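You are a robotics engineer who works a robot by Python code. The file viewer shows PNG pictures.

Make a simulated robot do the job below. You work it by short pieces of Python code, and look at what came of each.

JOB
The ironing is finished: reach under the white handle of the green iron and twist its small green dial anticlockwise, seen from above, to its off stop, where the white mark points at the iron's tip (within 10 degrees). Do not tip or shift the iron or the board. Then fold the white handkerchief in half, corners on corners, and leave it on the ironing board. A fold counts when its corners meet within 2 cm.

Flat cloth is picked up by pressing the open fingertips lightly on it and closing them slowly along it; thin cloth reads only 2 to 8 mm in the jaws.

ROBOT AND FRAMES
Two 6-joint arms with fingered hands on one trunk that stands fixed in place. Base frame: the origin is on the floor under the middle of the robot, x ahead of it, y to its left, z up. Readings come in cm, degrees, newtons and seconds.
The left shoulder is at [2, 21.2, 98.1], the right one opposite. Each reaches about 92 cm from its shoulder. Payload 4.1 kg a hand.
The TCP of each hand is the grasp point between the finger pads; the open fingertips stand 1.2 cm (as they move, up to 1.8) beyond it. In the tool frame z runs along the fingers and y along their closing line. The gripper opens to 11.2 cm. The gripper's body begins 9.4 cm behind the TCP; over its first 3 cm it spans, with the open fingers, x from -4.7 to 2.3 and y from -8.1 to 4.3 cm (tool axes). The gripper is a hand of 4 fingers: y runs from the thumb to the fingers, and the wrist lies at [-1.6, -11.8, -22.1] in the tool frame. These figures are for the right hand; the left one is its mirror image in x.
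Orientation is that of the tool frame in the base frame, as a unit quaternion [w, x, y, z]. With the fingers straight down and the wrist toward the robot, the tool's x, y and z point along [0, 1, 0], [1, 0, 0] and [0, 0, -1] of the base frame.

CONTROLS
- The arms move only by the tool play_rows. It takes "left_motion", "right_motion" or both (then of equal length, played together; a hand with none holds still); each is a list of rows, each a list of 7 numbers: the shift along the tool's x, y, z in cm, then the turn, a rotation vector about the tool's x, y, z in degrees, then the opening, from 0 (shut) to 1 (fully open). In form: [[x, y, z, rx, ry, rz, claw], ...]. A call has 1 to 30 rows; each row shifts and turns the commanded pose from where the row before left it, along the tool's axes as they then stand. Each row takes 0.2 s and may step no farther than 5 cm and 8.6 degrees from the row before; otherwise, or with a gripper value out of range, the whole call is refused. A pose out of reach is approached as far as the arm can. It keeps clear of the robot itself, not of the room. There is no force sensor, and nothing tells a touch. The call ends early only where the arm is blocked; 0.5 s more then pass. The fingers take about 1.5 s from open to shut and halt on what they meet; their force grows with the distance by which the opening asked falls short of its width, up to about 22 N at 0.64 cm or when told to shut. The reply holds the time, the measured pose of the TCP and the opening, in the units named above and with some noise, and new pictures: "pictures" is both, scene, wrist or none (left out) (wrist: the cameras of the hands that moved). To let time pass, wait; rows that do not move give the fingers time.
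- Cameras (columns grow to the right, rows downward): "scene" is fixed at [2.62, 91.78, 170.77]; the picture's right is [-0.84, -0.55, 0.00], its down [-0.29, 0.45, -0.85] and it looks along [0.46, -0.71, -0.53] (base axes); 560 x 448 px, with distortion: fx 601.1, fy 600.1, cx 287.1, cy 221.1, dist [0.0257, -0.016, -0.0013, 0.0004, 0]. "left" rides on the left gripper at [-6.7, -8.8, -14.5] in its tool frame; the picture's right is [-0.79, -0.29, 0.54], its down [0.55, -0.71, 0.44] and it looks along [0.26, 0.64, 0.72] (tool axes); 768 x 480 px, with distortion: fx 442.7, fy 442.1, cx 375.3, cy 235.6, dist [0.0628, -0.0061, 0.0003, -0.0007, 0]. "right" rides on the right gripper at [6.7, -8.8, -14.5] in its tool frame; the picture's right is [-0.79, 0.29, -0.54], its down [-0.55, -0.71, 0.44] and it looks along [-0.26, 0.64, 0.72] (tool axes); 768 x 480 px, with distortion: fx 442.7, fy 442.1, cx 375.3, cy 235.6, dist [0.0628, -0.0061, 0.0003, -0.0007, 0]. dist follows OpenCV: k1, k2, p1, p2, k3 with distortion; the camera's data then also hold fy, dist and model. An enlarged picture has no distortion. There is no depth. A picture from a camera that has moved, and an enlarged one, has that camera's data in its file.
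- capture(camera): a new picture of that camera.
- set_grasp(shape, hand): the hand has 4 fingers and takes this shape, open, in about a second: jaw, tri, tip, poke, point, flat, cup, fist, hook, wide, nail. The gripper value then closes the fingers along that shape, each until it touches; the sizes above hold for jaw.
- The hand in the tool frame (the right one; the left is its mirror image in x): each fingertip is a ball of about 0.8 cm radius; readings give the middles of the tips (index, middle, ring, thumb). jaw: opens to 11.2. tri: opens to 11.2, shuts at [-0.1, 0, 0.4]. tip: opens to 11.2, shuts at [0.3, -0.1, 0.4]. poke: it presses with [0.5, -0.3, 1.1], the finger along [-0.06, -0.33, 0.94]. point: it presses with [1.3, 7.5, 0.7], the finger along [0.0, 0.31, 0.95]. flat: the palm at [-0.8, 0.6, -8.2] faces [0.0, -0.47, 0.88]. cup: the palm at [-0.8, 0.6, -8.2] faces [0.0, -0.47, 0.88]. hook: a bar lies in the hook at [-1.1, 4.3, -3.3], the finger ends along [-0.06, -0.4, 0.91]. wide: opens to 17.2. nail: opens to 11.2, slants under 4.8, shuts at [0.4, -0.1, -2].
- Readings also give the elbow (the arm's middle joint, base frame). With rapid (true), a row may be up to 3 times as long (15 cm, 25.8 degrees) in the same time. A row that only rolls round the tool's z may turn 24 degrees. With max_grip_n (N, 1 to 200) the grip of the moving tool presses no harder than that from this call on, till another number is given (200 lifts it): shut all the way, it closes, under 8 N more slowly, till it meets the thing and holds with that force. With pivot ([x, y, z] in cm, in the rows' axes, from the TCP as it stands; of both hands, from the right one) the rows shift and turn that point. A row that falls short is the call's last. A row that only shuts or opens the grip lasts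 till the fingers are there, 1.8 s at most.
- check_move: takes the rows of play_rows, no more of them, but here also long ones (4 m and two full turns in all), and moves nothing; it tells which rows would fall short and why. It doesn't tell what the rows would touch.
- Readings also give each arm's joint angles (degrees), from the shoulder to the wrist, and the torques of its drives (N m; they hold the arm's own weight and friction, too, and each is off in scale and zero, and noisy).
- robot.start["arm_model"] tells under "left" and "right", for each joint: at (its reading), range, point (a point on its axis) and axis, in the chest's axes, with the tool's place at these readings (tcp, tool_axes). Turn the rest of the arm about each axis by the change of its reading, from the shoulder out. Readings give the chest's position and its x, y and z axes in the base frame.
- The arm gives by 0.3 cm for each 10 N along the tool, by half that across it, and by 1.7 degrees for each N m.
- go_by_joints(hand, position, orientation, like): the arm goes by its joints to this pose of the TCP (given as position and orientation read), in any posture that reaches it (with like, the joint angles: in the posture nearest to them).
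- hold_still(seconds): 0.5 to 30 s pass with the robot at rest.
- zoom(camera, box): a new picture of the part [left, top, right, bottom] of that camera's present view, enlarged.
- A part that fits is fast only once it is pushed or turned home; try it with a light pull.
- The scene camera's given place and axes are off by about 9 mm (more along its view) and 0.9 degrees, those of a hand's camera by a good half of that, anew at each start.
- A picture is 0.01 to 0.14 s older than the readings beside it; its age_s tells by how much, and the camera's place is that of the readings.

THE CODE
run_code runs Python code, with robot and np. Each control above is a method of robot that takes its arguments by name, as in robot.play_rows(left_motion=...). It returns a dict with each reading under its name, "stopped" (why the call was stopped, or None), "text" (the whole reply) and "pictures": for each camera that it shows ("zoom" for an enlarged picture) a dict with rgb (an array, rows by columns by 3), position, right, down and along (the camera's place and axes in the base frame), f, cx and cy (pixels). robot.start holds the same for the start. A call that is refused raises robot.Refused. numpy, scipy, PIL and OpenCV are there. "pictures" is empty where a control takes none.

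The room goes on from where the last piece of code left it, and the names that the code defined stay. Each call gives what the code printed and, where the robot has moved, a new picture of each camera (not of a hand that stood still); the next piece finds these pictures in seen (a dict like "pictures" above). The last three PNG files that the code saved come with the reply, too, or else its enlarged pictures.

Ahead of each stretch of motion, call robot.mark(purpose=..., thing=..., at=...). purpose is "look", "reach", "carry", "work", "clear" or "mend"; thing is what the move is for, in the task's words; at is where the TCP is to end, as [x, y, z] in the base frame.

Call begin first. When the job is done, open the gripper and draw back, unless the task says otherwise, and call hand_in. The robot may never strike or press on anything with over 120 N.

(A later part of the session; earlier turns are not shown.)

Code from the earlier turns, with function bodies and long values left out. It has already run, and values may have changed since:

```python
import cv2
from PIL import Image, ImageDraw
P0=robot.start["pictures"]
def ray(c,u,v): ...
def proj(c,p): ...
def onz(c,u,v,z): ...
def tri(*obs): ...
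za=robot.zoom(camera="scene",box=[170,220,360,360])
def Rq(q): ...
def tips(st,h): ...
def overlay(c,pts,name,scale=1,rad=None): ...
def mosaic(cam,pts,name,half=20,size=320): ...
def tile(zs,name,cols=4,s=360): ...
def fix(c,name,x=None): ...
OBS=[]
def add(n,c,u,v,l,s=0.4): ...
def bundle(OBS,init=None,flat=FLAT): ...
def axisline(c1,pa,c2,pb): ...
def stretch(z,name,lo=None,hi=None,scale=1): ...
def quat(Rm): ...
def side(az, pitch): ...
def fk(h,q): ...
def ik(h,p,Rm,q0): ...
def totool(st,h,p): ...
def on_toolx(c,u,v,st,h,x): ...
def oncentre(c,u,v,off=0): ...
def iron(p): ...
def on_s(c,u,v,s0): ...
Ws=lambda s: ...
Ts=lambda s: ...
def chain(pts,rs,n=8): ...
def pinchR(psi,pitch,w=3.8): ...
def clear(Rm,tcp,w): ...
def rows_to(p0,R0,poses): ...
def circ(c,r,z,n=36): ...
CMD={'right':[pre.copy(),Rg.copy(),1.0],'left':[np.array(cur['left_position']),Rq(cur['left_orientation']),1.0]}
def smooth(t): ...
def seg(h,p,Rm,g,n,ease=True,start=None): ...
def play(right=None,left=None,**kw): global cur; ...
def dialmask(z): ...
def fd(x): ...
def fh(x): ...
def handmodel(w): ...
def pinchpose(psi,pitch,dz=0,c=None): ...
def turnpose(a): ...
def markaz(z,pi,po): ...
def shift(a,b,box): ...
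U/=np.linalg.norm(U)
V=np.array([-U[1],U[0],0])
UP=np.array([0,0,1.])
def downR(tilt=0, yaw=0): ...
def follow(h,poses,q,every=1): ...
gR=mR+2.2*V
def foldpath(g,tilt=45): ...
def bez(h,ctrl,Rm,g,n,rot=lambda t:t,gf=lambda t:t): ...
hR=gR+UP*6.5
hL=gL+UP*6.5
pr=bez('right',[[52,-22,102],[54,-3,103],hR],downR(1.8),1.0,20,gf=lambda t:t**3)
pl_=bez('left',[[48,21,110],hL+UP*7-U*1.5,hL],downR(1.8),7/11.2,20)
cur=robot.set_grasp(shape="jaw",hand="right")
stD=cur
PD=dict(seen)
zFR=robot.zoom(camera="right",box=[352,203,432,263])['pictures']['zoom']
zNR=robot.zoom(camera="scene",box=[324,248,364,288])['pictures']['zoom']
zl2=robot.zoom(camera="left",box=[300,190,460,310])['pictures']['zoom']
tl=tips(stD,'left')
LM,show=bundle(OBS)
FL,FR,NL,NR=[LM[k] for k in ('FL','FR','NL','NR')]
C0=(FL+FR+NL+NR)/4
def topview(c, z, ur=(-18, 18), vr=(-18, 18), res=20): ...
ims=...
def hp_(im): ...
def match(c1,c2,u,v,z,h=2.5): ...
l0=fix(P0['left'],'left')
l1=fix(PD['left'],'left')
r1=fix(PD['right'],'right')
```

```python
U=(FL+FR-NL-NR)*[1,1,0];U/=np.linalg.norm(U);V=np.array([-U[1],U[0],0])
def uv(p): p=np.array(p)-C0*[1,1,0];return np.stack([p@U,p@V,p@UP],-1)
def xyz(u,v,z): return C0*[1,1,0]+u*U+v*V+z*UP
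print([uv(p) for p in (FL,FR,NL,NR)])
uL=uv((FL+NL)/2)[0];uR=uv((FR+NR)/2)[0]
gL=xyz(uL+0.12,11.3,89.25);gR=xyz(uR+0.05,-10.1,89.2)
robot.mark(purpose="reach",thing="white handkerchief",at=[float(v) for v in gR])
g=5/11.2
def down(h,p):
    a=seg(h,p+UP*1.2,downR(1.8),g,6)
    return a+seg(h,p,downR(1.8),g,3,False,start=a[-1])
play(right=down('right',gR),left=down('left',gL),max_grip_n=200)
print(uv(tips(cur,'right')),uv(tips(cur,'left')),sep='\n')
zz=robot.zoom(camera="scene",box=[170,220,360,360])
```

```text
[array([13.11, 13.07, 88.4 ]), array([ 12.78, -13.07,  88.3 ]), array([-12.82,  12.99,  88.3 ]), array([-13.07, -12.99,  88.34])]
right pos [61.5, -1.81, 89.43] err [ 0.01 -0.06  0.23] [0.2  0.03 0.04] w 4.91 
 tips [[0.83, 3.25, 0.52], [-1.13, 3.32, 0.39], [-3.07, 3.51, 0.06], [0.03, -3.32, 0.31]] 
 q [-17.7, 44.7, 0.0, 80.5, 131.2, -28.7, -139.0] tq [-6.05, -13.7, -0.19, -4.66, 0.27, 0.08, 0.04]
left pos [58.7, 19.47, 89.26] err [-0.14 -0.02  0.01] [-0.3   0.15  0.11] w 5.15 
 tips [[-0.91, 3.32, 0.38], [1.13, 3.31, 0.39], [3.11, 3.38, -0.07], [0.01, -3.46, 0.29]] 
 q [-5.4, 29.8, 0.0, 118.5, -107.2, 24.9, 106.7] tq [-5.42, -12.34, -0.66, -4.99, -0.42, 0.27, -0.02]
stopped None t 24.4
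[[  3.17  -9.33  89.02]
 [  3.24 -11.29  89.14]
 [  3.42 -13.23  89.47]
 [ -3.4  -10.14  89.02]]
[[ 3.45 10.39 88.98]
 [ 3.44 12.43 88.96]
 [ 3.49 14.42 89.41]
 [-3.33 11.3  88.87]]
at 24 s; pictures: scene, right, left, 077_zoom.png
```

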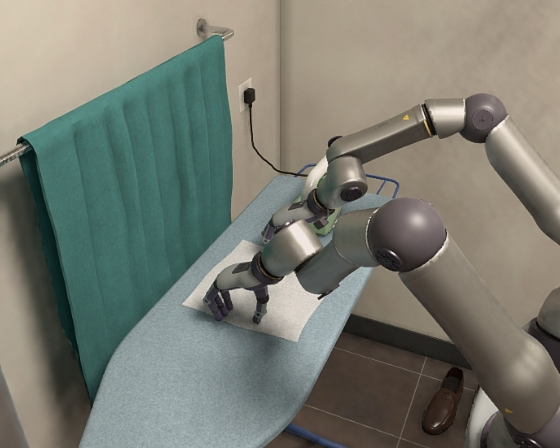

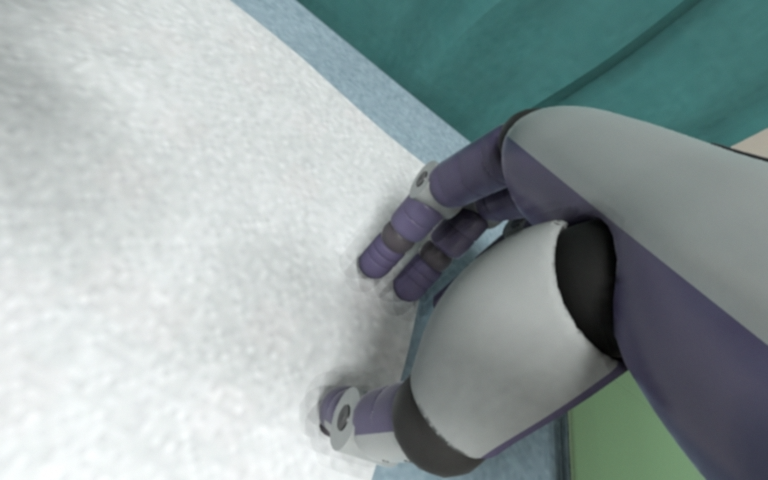

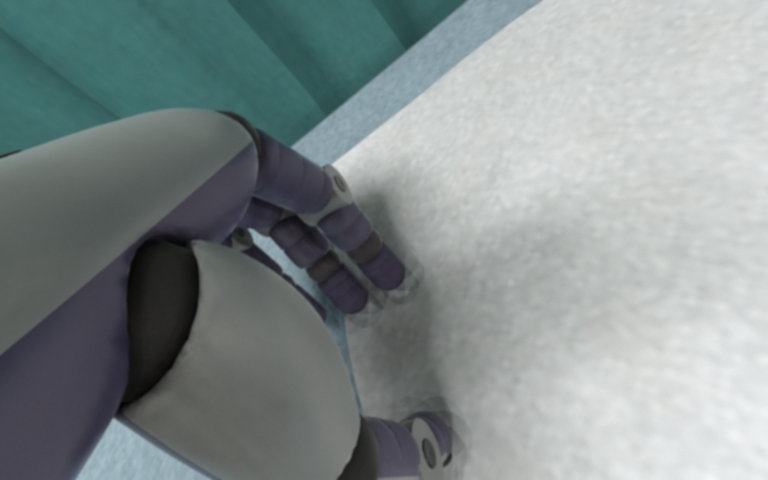

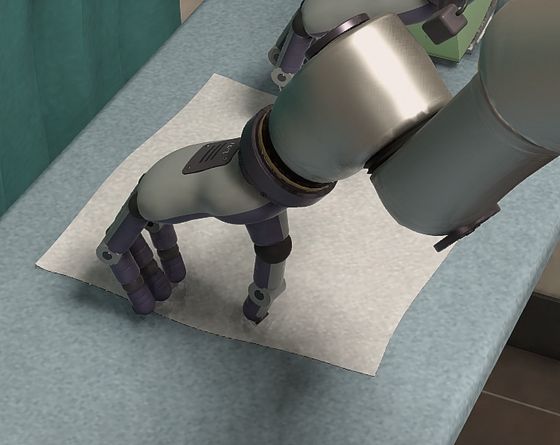

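```python
robot.mark(purpose="work",thing="white handkerchief",at=[float(v) for v in gR])
ws=list(np.arange(4.6,0.1,-0.4))+[0,0]
play(right=[(CMD['right'][0],CMD['right'][1],w/11.2) for w in ws],left=[(CMD['left'][0],CMD['left'][1],w/11.2) for w in ws])
print(uv(tips(cur,'right')),uv(tips(cur,'left')),sep='\n')
zz=robot.zoom(camera="scene",box=[170,220,360,360])
```

```text
right pos [61.53, -1.8, 89.15] err [ 0.04 -0.05 -0.05] [0.2  0.03 0.04] w 0.7 
 tips [[0.77, 0.77, 0.28], [-1.18, 0.94, 0.18], [-2.91, 0.71, -0.06], [0.04, -0.04, -0.07]] 
 q [-17.7, 44.9, 0.0, 80.7, 130.5, -28.4, -138.3] tq [-7.11, -17.53, -0.51, -5.99, 0.44, 0.43, 0.02]
left pos [58.73, 19.42, 89.3] err [-0.11 -0.07  0.05] [-0.12 -0.16 -0.05] w 0.02 
 tips [[-0.57, 0.62, 0.49], [1.08, 0.4, 0.5], [2.77, -0.04, 0.04], [0.05, -0.47, 0.34]] 
 q [-5.4, 29.8, 0.0, 118.6, -108.0, 25.1, 107.3] tq [-5.39, -12.89, -0.66, -4.71, -0.26, 0.36, -0.04]
stopped None t 30.0
[[  0.71  -9.39  88.9 ]
 [  0.88 -11.34  89.  ]
 [  0.65 -13.07  89.22]
 [ -0.11 -10.12  89.22]]
[[ 0.78 10.67 88.83]
 [ 0.56 12.32 88.81]
 [ 0.11 14.01 89.25]
 [-0.31 11.29 88.94]]
at 30 s; pictures: scene, right, left, 080_zoom.png
```

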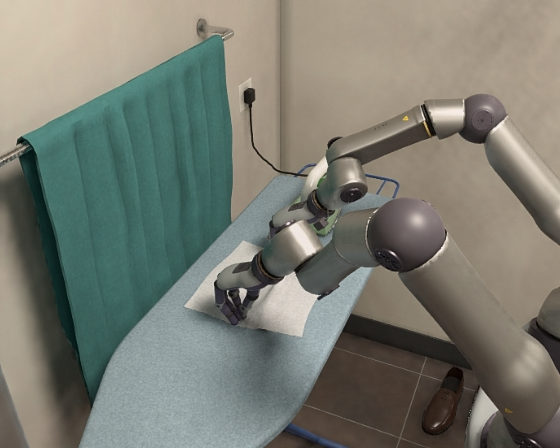

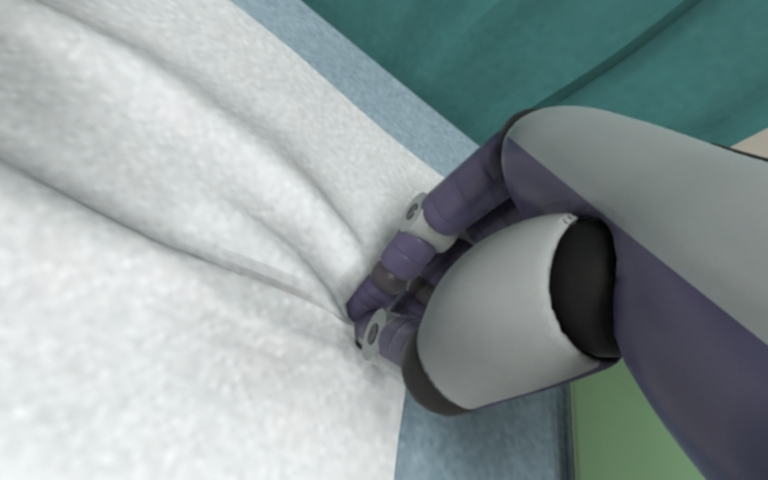

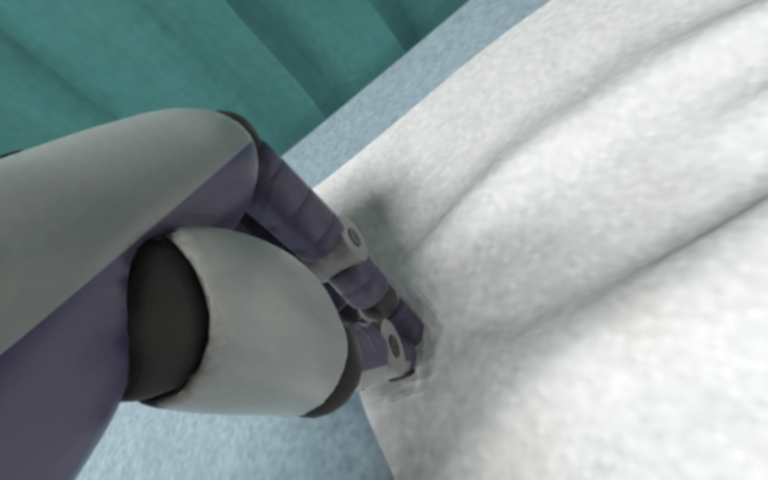

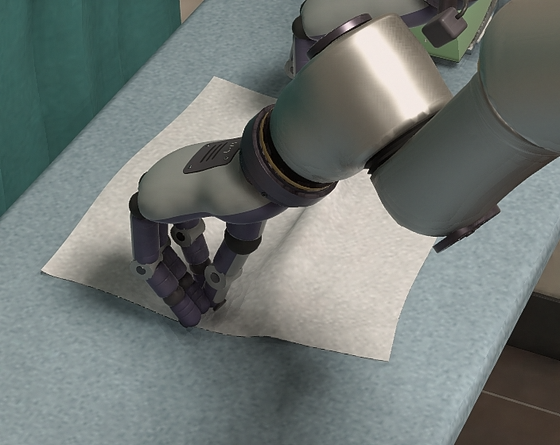

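```python
stE=cur;PE=dict(seen)
ze1=robot.zoom(camera="right",box=[260,230,460,400])['pictures']['zoom']
ze2=robot.zoom(camera="left",box=[320,260,520,430])['pictures']['zoom']
ze3=robot.zoom(camera="scene",box=[205,280,275,340])['pictures']['zoom']
zf=fix(zz['pictures']['zoom'],'scene')
for n,p in dict(FL=(41,272),NL=(389,360),FR=(216,77)).items(): print(n,uv(onz(zf,*p,88.3)))
```

```text
FL [12.32 13.47 88.3 ]
NL [-13.06  11.23  88.3 ]
FR [ 12.39 -12.56  88.3 ]
at 30 s; pictures: 082_zoom.png, 083_zoom.png, 084_zoom.png
```

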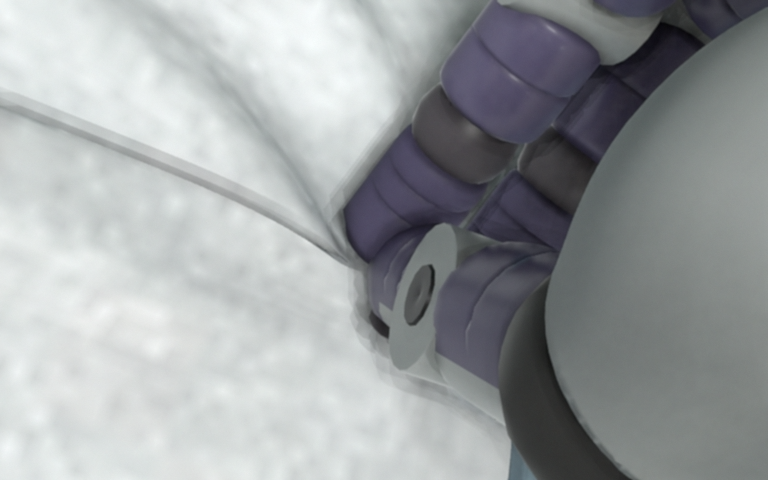

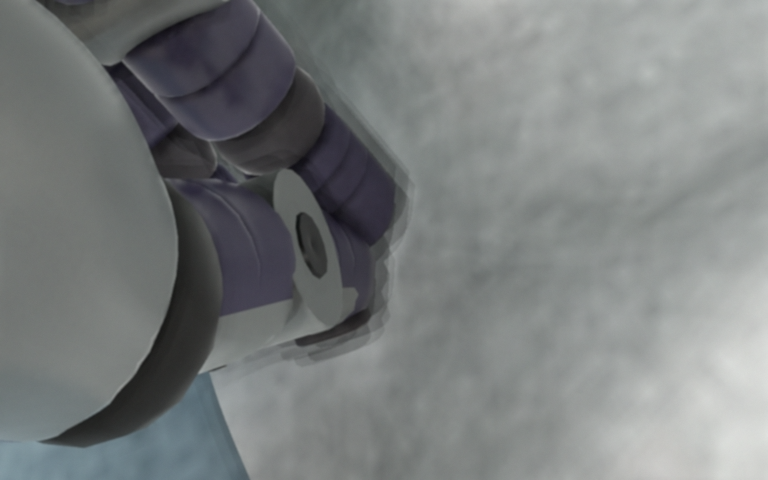

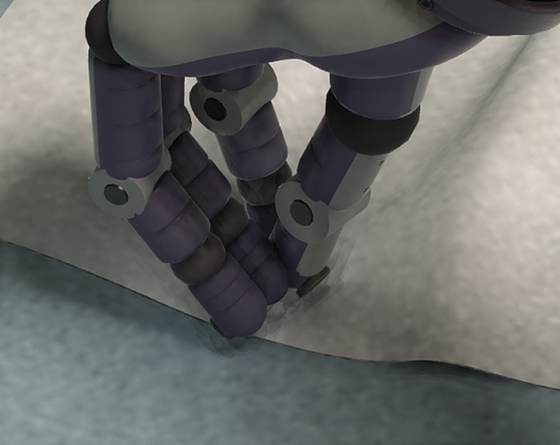

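```python
l2=fix(PE['left'],'left');r2=fix(PE['right'],'right')
ims=[topview(l2,88.25,res=14),topview(r2,88.25,res=14),topview(fix(zz['pictures']['zoom'],'scene'),88.25,res=14),topview(l0,88.25,res=14)]
Image.fromarray(np.vstack([np.hstack(ims[:2]),np.hstack(ims[2:])])).save('a.png')
def disp(c1,c2,u,v,z=88.22,h=1.5,m=3.5):
    A=hp_(topview(c1,z,(u-h,u+h),(v-h,v+h)));B=hp_(topview(c2,z,(u-h-m,u+h+m),(v-h-m,v+h+m)))
    mm=cv2.matchTemplate(B,A,cv2.TM_CCOEFF_NORMED);_,mx,_,loc=cv2.minMaxLoc(mm)
    return round(mx,2),round(-(loc[1]-m*20)/20,2),round(-(loc[0]-m*20)/20,2)
for u in (10,7,4,1,-2,-4):
    print(u,'L',[disp(l0,l2,u,v) for v in (9,6,3)],'R',[disp(l0,r2,u,v) for v in (-3,-6,-9)])
for k in ('left','right'):
    stretch(PE[k],k+'.png',130,240)
```

```text
10 L [(0.66, -0.45, 0.1), (0.85, -0.4, 0.2), (0.88, -0.3, 0.2)] R [(0.87, -0.25, 0.25), (0.9, -0.2, 0.25), (0.54, -0.2, 0.3)]
7 L [(0.47, -0.45, 0.05), (0.3, 3.5, -1.4), (0.36, 1.95, -1.6)] R [(0.3, 3.0, -2.8), (0.42, -0.1, 0.2), (0.32, -3.5, -0.75)]
4 L [(0.38, 3.25, -0.8), (0.4, 0.2, 0.05), (0.55, 0.65, -0.0)] R [(0.4, 0.85, 0.1), (0.25, 3.5, -1.0), (0.31, 3.35, -0.7)]
1 L [(0.34, -0.2, -0.25), (0.59, 0.05, -0.15), (0.7, 0.2, -0.1)] R [(0.49, 0.6, -0.1), (0.25, 0.8, 2.15), (0.29, -0.35, -0.05)]
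-2 L [(0.3, 0.5, 3.5), (0.33, 0.1, -2.75), (0.26, 3.4, 3.45)] R [(0.29, 2.8, 0.4), (0.26, -2.2, -0.75), (0.34, 3.5, -0.9)]
-4 L [(0.27, 2.7, -2.4), (0.52, 0.65, -0.6), (0.3, 1.0, 3.5)] R [(0.34, -0.25, 1.75), (0.35, 2.2, -0.5), (0.26, 3.5, -1.1)]
at 30 s; pictures: a.png, left.png, right.png
```

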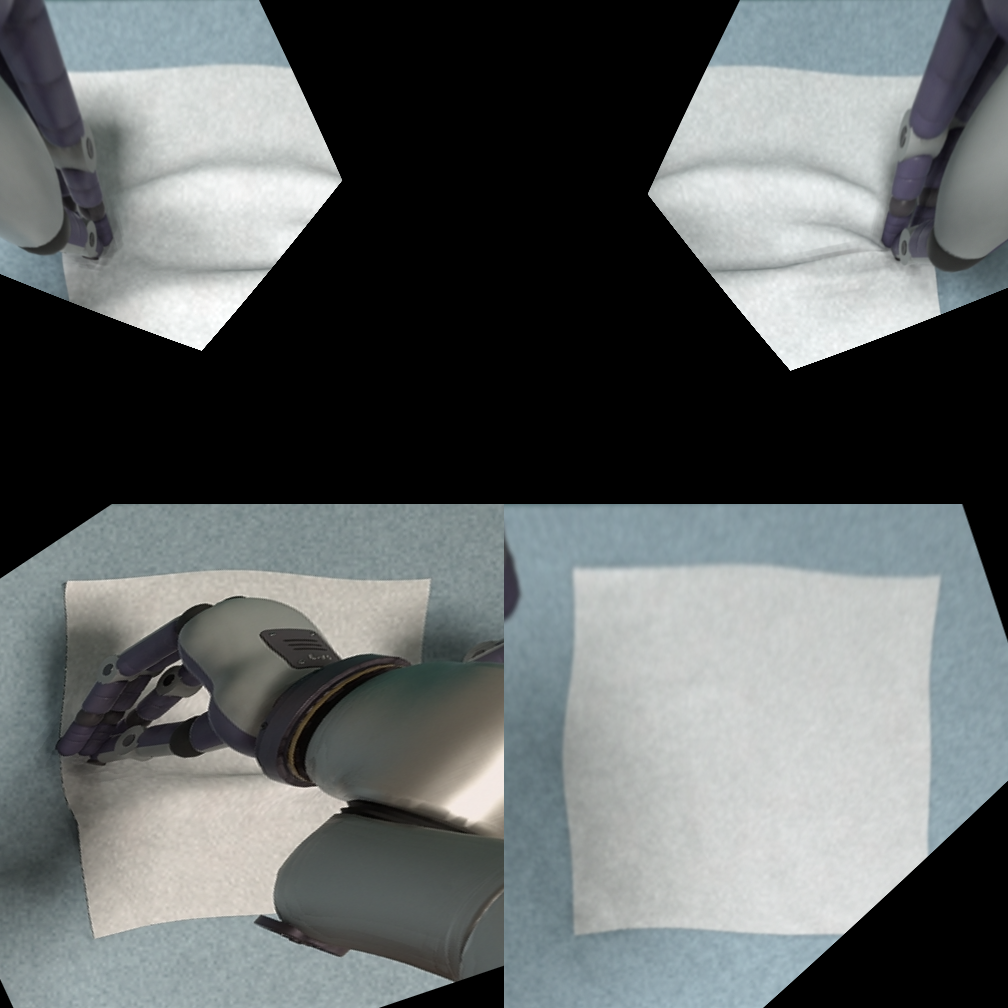

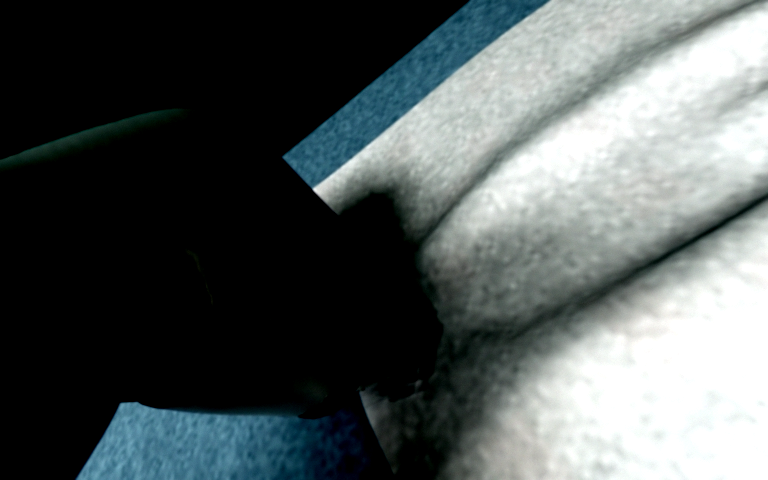

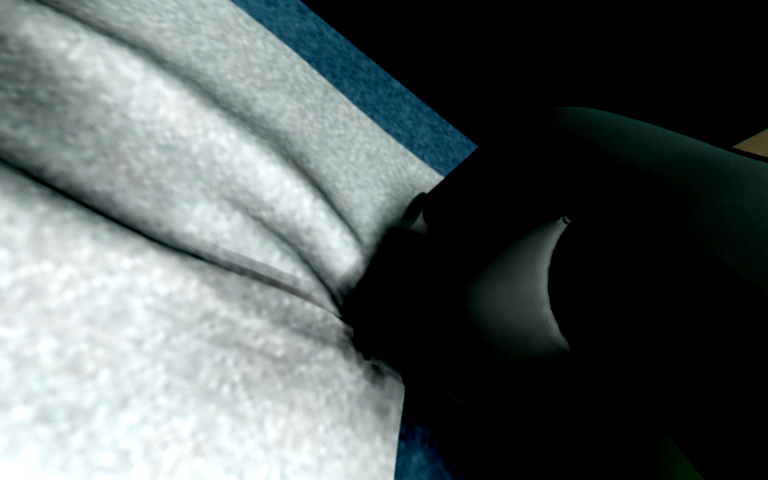

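```python
robot.mark(purpose="work",thing="white handkerchief",at=[float(v) for v in gR+UP*3])
play(right=seg('right',gR+UP*3,downR(1.8),0,4),left=seg('left',gL+UP*3,downR(1.8),0,4))
zz=robot.zoom(camera="scene",box=[170,220,360,360])
ze1=robot.zoom(camera="right",box=[260,230,460,400])['pictures']['zoom']
ze2=robot.zoom(camera="left",box=[320,260,520,430])['pictures']['zoom']
```

```text
right pos [61.53, -1.91, 92.09] err [ 0.04 -0.16 -0.11] [ 0.12 -0.06  0.04] w 0.46 
 tips [[0.77, 0.77, 0.28], [-1.09, 0.91, 0.29], [-2.84, 0.51, 0.0], [0.01, 0.06, 0.09]] 
 q [-18.3, 42.7, 0.0, 79.1, 135.0, -31.3, -143.2] tq [-7.16, -17.41, -0.47, -6.9, 0.52, 0.75, 0.09]
left pos [58.71, 19.46, 92.25] err [-0.13 -0.03  0.  ] [-0.37  0.07 -0.05] w 0.02 
 tips [[-0.59, 0.54, 0.55], [1.09, 0.31, 0.38], [2.9, 0.35, 0.04], [0.02, -0.34, 0.32]] 
 q [-8.3, 27.4, 0.0, 116.9, -96.1, 25.7, 97.0] tq [-6.45, -13.83, -0.66, -6.48, -0.71, 0.21, 0.09]
stopped None t 31.8
at 34 s; pictures: scene, right, left, 086_zoom.png, 087_zoom.png, 088_zoom.png
```

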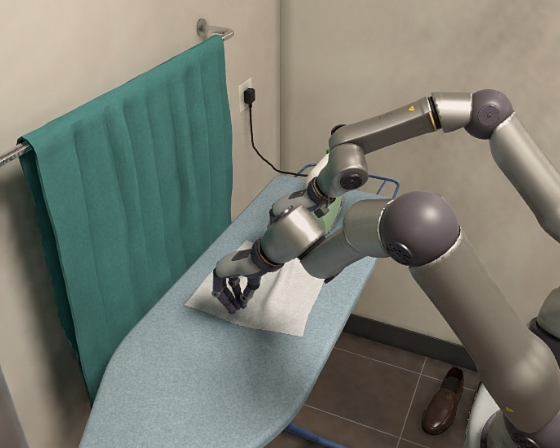

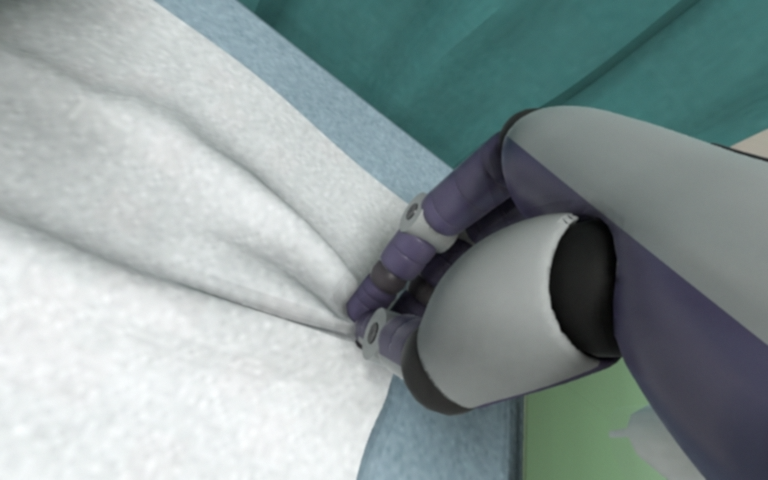

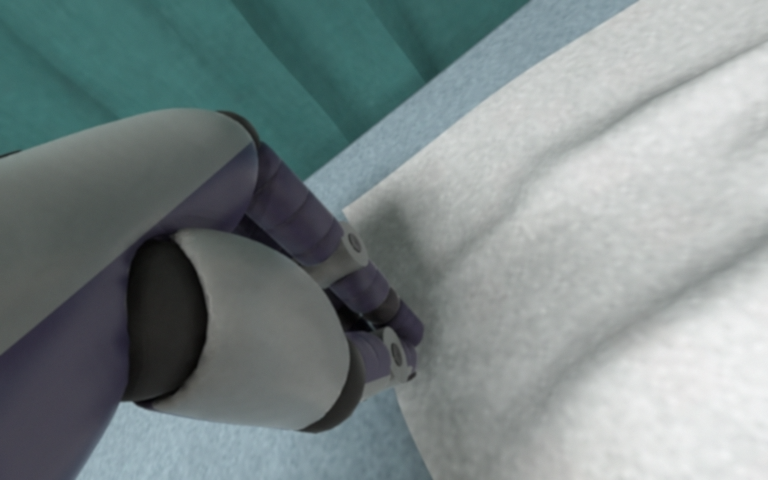

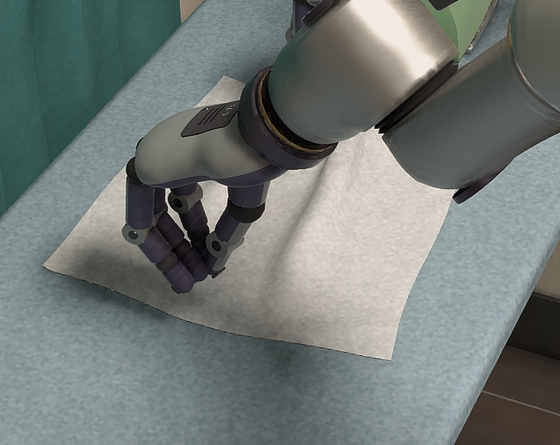

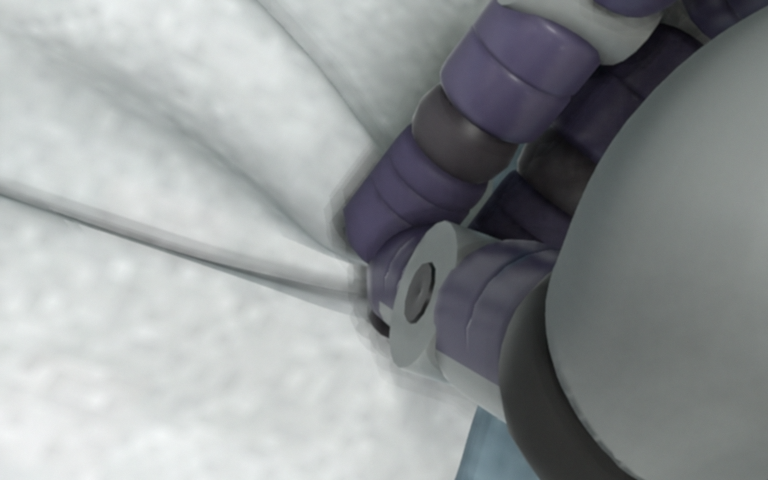

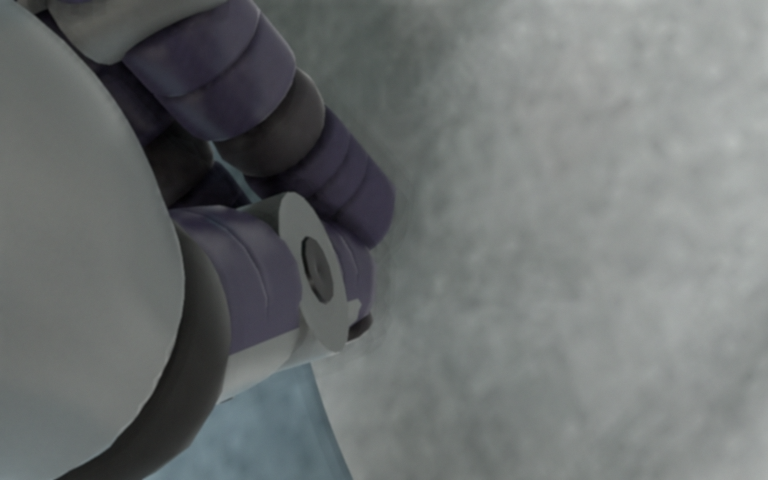

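```python
stF=cur;PF=dict(seen)
zf=fix(zz['pictures']['zoom'],'scene')
cs={n:uv(onz(zf,*p,88.25)) for n,p in dict(FL=(43,268),NL=(392,360),FR=(222,76),ne=(452,190)).items()};print(cs)
l3=fix(PF['left'],'left');r3=fix(PF['right'],'right')
print('FL from left cam',uv(onz(l3,342,209,88.3)))
ims=[topview(l3,88.25,res=14),topview(r3,88.25,res=14),topview(zf,88.25,res=14),topview(fix(za['pictures']['zoom'],'scene'),88.25,res=14)]
Image.fromarray(np.vstack([np.hstack(ims[:2]),np.hstack(ims[2:])])).save('a.png')
print('left edge',[uv(onz(zf,*p,88.25)) for p in [(110,293),(180,320),(240,334),(300,343)]])
```

```text
{'FL': array([12.45, 13.01, 88.25]), 'NL': array([-13.22,  11.1 ,  88.25]), 'FR': array([ 12.05, -12.96,  88.25]), 'ne': array([-10.24,  -7.13,  88.25])}
FL from left cam [13.08 13.16 88.3 ]
left edge [array([ 6.89, 13.27, 88.25]), array([ 1.24, 13.61, 88.25]), array([-3.05, 13.12, 88.25]), array([-7.05, 12.2 , 88.25])]
at 34 s; pictures: a.png
```

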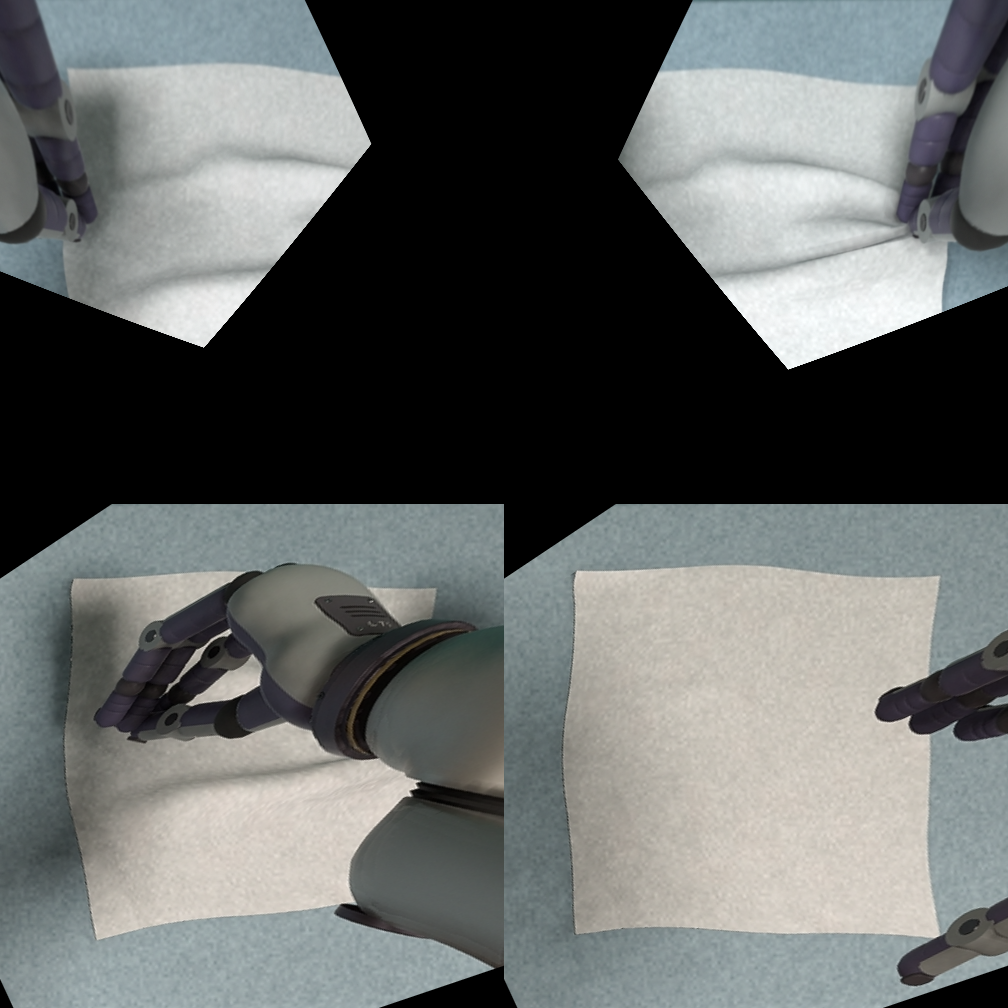

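```python
gL=xyz(-0.1,11.1,89.3)
robot.mark(purpose="mend",thing="white handkerchief",at=[float(v) for v in gL])
p0,R0,_=CMD['left'];Rl=downR(1.2);g=9/11.2
path=seg('left',gL+UP*1.8,Rl,g,6,False)
path+=seg('left',gL,Rl,g,4,True,start=path[-1])
play(left=path)
print(uv(tips(cur,'left')))
PG=robot.capture(camera='left')['pictures']['left']
zg0=robot.zoom(camera="scene",box=[170,250,330,360])['pictures']['zoom']
play(left=[(gL,Rl,w/11.2) for w in np.arange(8.6,5.3,-0.4)])
print(uv(tips(cur,'left')))
zg1=robot.zoom(camera="scene",box=[170,250,330,360])['pictures']['zoom']
```

```text
left pos [58.43, 19.02, 89.23] err [-0.08 -0.22 -0.07] [-0.01  0.14 -0.05] w 9.27 
 tips [[-1.17, 5.18, 0.45], [1.12, 5.3, 0.51], [3.28, 5.3, 0.08], [0.11, -5.36, 0.41]] 
 q [-6.3, 29.7, 0.0, 118.9, -105.6, 25.5, 105.6] tq [-5.96, -14.32, -0.65, -5.7, -0.67, 0.25, 0.14]
stopped None t 37.2
[[ 4.98  9.72 88.88]
 [ 5.1  12.01 88.82]
 [ 5.09 14.17 89.25]
 [-5.56 11.01 88.72]]
left pos [58.43, 19.02, 89.23] err [-0.08 -0.22 -0.07] [-0.01  0.14 -0.05] w 5.46 
 tips [[-0.97, 3.55, 0.51], [1.02, 3.43, 0.47], [3.16, 3.49, -0.02], [0.0, -3.57, 0.37]] 
 q [-6.3, 29.7, 0.0, 118.8, -105.4, 25.5, 105.5] tq [-6.2, -14.35, -0.59, -5.49, -0.61, 0.26, 0.09]
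stopped None t 40.7
[[ 3.35  9.92 88.79]
 [ 3.23 11.91 88.82]
 [ 3.28 14.05 89.31]
 [-3.77 10.89 88.79]]
at 41 s; pictures: scene, left, 092_zoom.png, 094_zoom.png
```

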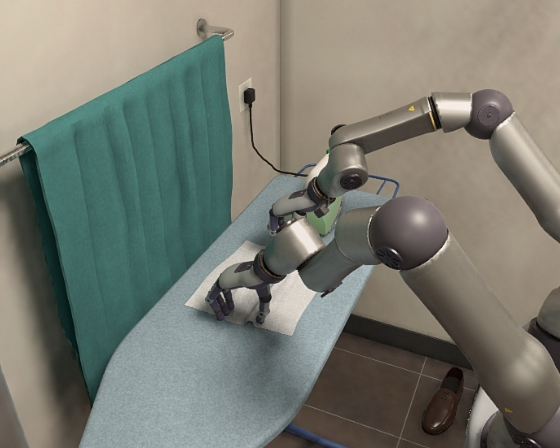

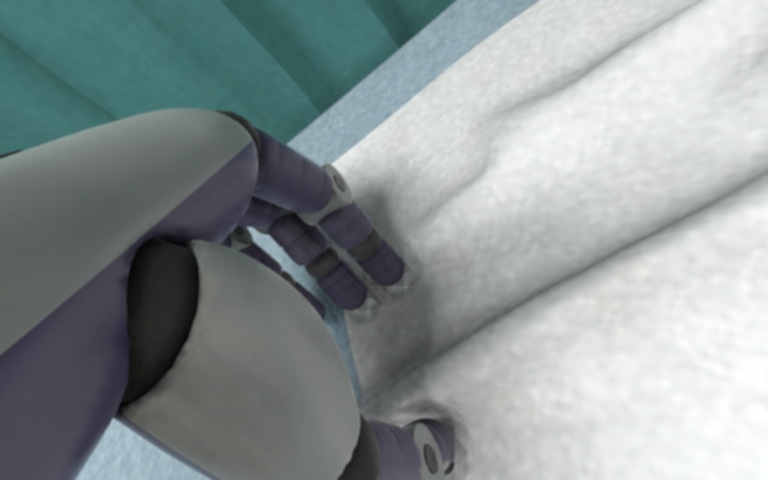

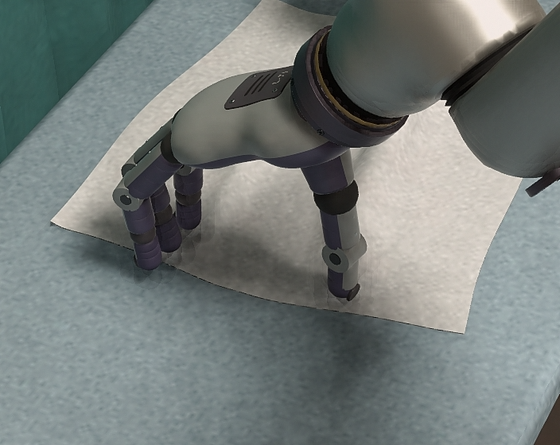

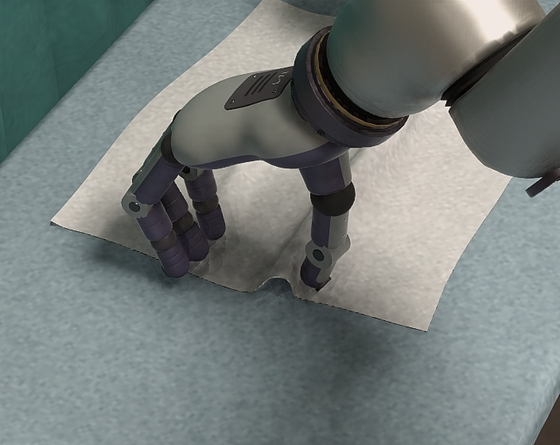

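```python
PH=dict(seen);stH=cur
lg=fix(PG,'left');lh=fix(PH['left'],'left')
for u in (11,8,5,2,-1,-4):
    print(u,[disp(lg,lh,u,v,h=1.2,m=2.6) for v in (8,6,3)])
for z_,a,b in ((zg0,(50,223),(464,333)),(zg1,(50,223),(428,331))):
    f=fix(z_,'scene');print(uv(onz(f,*a,88.45)),uv(onz(f,*b,88.25)))
zg2=robot.zoom(camera="scene",box=[205,290,280,340])['pictures']['zoom']
zg3=robot.zoom(camera="left",box=[310,230,450,350])['pictures']['zoom']
Image.fromarray(np.hstack([topview(lg,88.25,(-8,16),(-4,16),res=25),topview(lh,88.25,(-8,16),(-4,16),res=25)])).save('a.png')
Image.fromarray(zg2['rgb']).resize((1120,890),Image.LANCZOS).save('b.png');Image.fromarray(zg3['rgb']).save('c.png')
```

```text
11 [(0.7, 0.05, -0.05), (0.9, -0.0, -0.05), (0.95, -0.0, -0.05)]
8 [(0.73, -0.0, 0.05), (0.71, 0.05, -0.05), (0.55, -1.35, 1.85)]
5 [(0.62, 2.4, 0.2), (0.84, -0.0, -0.05), (0.82, 0.05, -0.05)]
2 [(0.69, 0.05, -0.05), (0.76, 0.05, -0.05), (0.88, 0.05, -0.05)]
-1 [(0.49, 1.55, 0.25), (0.57, 1.15, 2.6), (0.76, 0.65, -0.0)]
-4 [(0.59, 2.25, -1.25), (0.71, 2.15, -0.9), (0.53, 2.05, -0.75)]
[12.41 13.16 88.45] [-13.14  11.13  88.25]
[12.41 13.16 88.45] [-11.27  11.82  88.25]
at 41 s; pictures: a.png, b.png, c.png
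```

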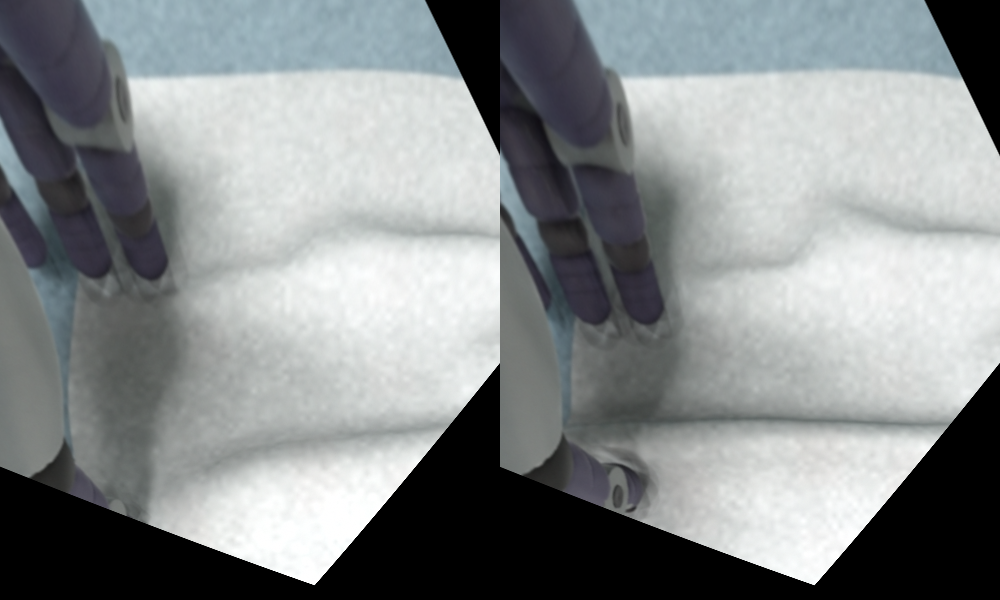

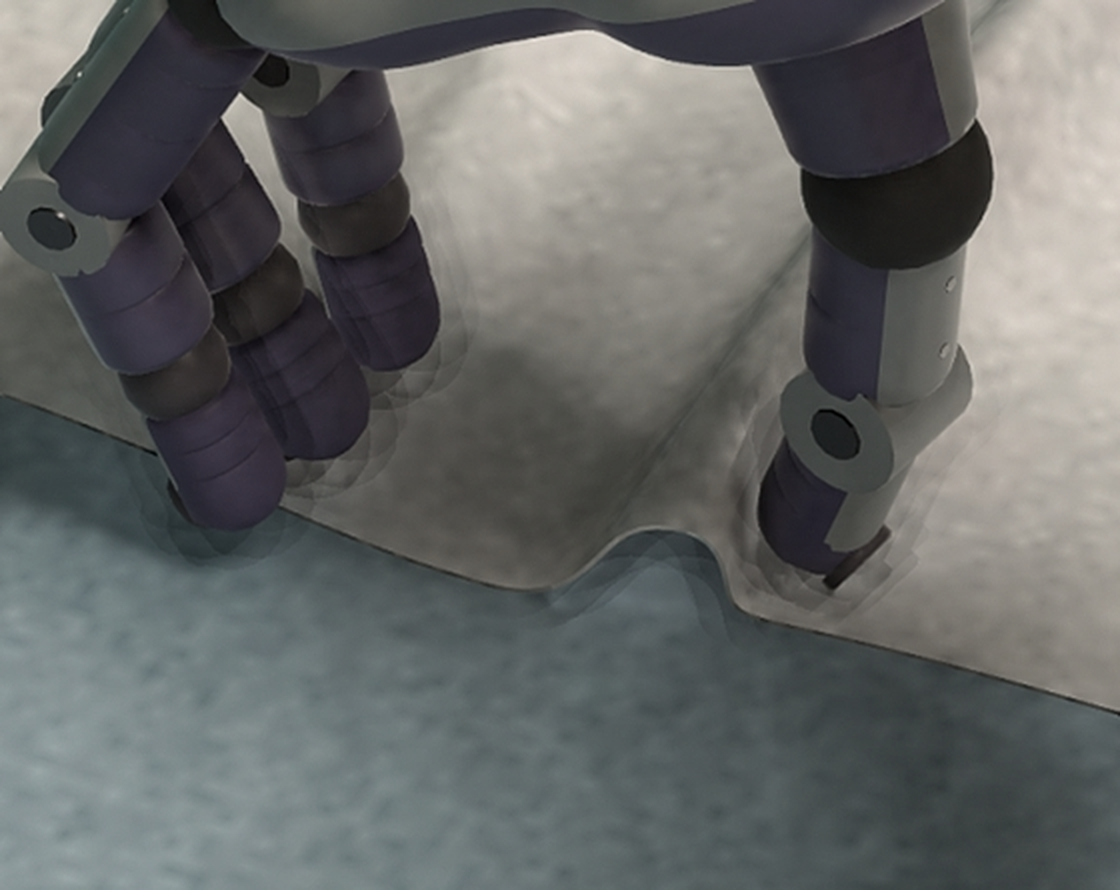

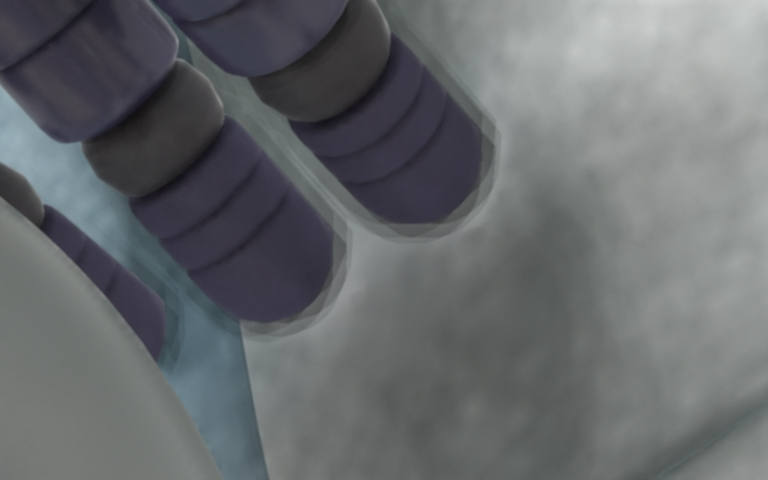

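```python
p0,R0,g0=CMD['left'];Rl=downR(-0.3);g=4.6/11.2
gL=xyz(-0.27,11.2,89.15)
robot.mark(purpose="mend",thing="white handkerchief",at=[float(v) for v in gL])
path=seg('left',p0-1.9*U,R0,g0,4,False)
path+=seg('left',p0-1.9*U+UP*0.9,R0,g0,2,False,start=path[-1])
path+=seg('left',gL+UP*1.2,Rl,g,3,False,start=path[-1])
path+=seg('left',gL,Rl,g,4,True,start=path[-1])
play(left=path)
print(uv(tips(cur,'left')))
zg0=robot.zoom(camera="scene",box=[170,250,330,360])['pictures']['zoom']
zg2=robot.zoom(camera="scene",box=[205,290,280,340])['pictures']['zoom']
```

```text
left pos [58.36, 19.48, 89.29] err [0.03 0.16 0.14] [ 0.27 -0.04 -0.05] w 4.65 
 tips [[-0.97, 3.02, 0.43], [1.07, 3.01, 0.39], [3.08, 3.09, 0.02], [0.01, -3.19, 0.29]] 
 q [-6.7, 29.9, 0.0, 117.8, -99.9, 25.4, 100.5] tq [-6.21, -11.95, -0.65, -4.55, -0.44, 0.0, 0.05]
stopped None t 43.5
[[ 2.8  10.39 88.84]
 [ 2.8  12.43 88.89]
 [ 2.88 14.43 89.27]
 [-3.4  11.37 89.01]]
at 43 s; pictures: scene, left, 099_zoom.png, 100_zoom.png
```

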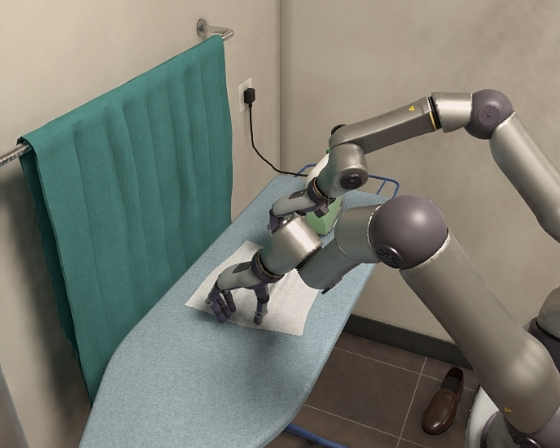

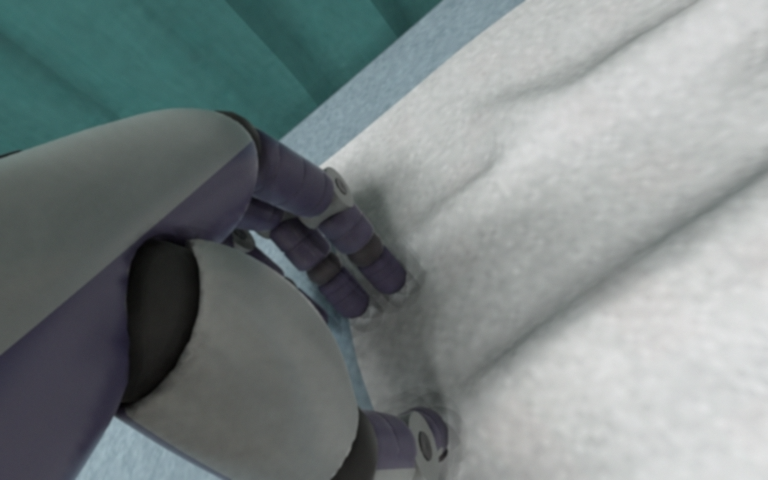

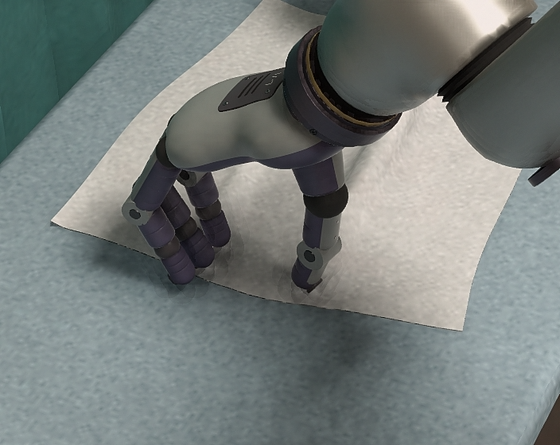

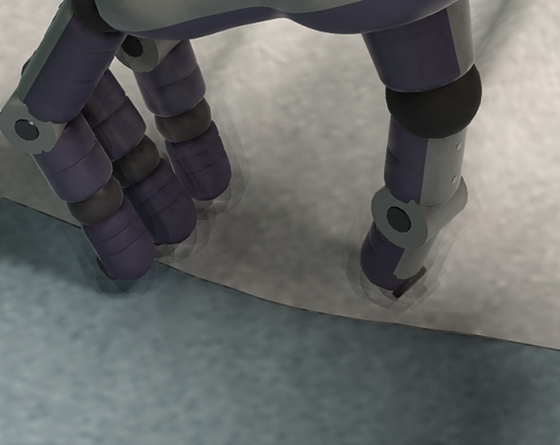

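```python
PG=dict(seen)
play(left=[(gL,Rl,w/11.2) for w in (4.2,3.8,3.4,3.0)])
print(uv(tips(cur,'left')))
zg1=robot.zoom(camera="scene",box=[170,250,330,360])['pictures']['zoom']
zg2=robot.zoom(camera="scene",box=[205,290,280,340])['pictures']['zoom']
lg=fix(PG['left'],'left');lh=fix(robot.capture(camera='left')['pictures']['left'],'left')
for u in (11,8,5,-4):
    print(u,[disp(lg,lh,u,v,h=1.2,m=2) for v in (8,6,3)])
```

```text
left pos [58.08, 19.41, 89.03] err [-0.25  0.09 -0.12] [ 0.17  0.2  -0.05] w 2.41 
 tips [[-0.73, 1.18, 0.21], [1.09, 1.81, 0.18], [3.01, 1.82, -0.03], [-0.15, -0.5, -0.18]] 
 q [-6.6, 30.0, 0.0, 118.0, -100.5, 25.3, 101.0] tq [-6.42, -14.42, -0.64, -5.55, -0.4, 0.19, 0.01]
stopped None t 45.8
[[ 0.68 10.6  88.81]
 [ 1.31 12.42 88.84]
 [ 1.32 14.33 89.06]
 [-1.   11.18 89.21]]
11 [(0.71, -1.2, 0.35), (0.85, -1.15, 0.3), (0.89, -0.95, 0.3)]
8 [(0.58, -1.25, 0.25), (0.62, -1.15, 0.15), (0.35, -0.1, 0.0)]
5 [(0.59, -1.25, 0.65), (0.58, -0.3, -0.5), (0.58, -0.3, 0.0)]
-4 [(0.57, 1.55, -1.1), (0.39, 1.4, 2.0), (0.5, 0.5, 0.05)]
at 46 s; pictures: scene, left, 103_zoom.png, 104_zoom.png
```

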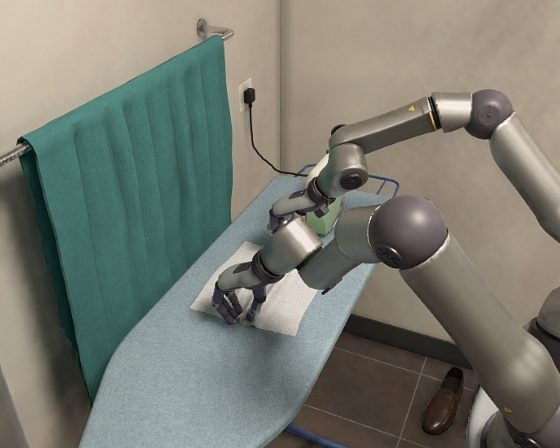

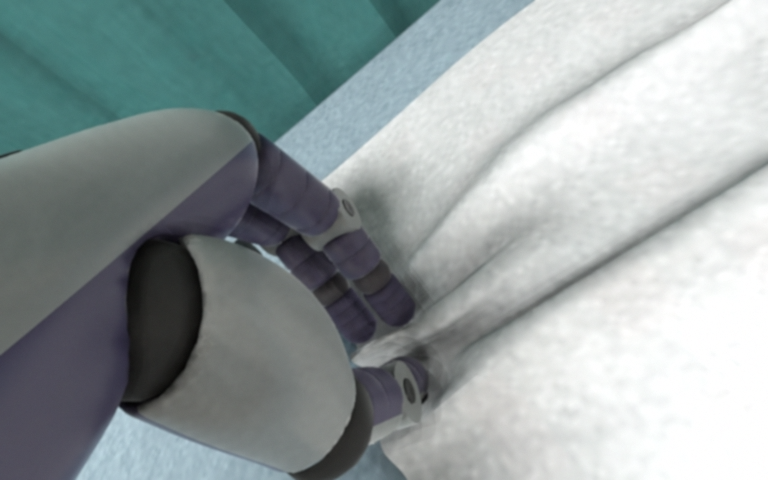

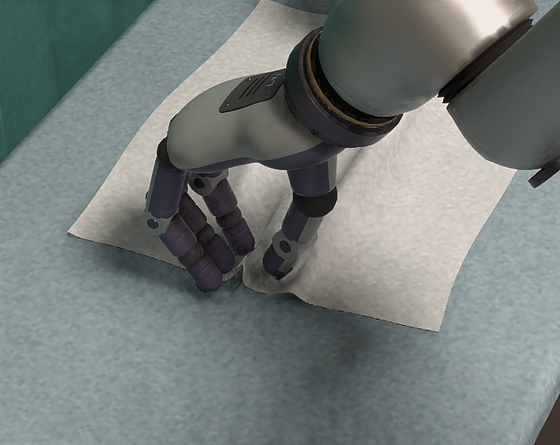

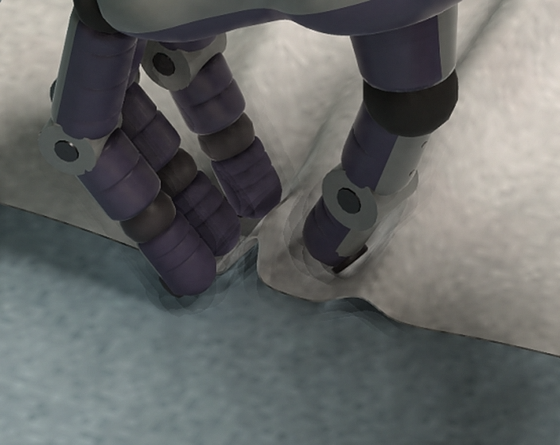

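```python
robot.mark(purpose="work",thing="white handkerchief",at=[float(v) for v in gL])
play(left=[(gL,Rl,w/11.2) for w in (2.0,1.4,0.8,0)])
print(uv(tips(cur,'left')))
zg1=robot.zoom(camera="scene",box=[170,250,330,360])['pictures']['zoom']
zg2=robot.zoom(camera="scene",box=[205,290,280,340])['pictures']['zoom']
zg3=robot.zoom(camera="left",box=[310,280,470,430])['pictures']['zoom']
```

```text
left pos [58.25, 19.3, 89.09] err [-0.08 -0.02 -0.06] [ 0.09  0.11 -0.05] w 0.96 
 tips [[-0.8, 1.09, 0.34], [1.09, 0.91, 0.2], [2.93, 0.94, -0.02], [0.0, -0.21, 0.0]] 
 q [-6.7, 29.9, 0.0, 118.0, -100.3, 25.3, 100.9] tq [-5.84, -13.42, -0.68, -5.22, -0.49, 0.18, 0.03]
stopped None t 48.0
[[ 0.74 10.39 88.74]
 [ 0.56 12.28 88.89]
 [ 0.59 14.12 89.11]
 [-0.56 11.19 89.09]]
at 48 s; pictures: scene, left, 108_zoom.png, 109_zoom.png, 110_zoom.png
```

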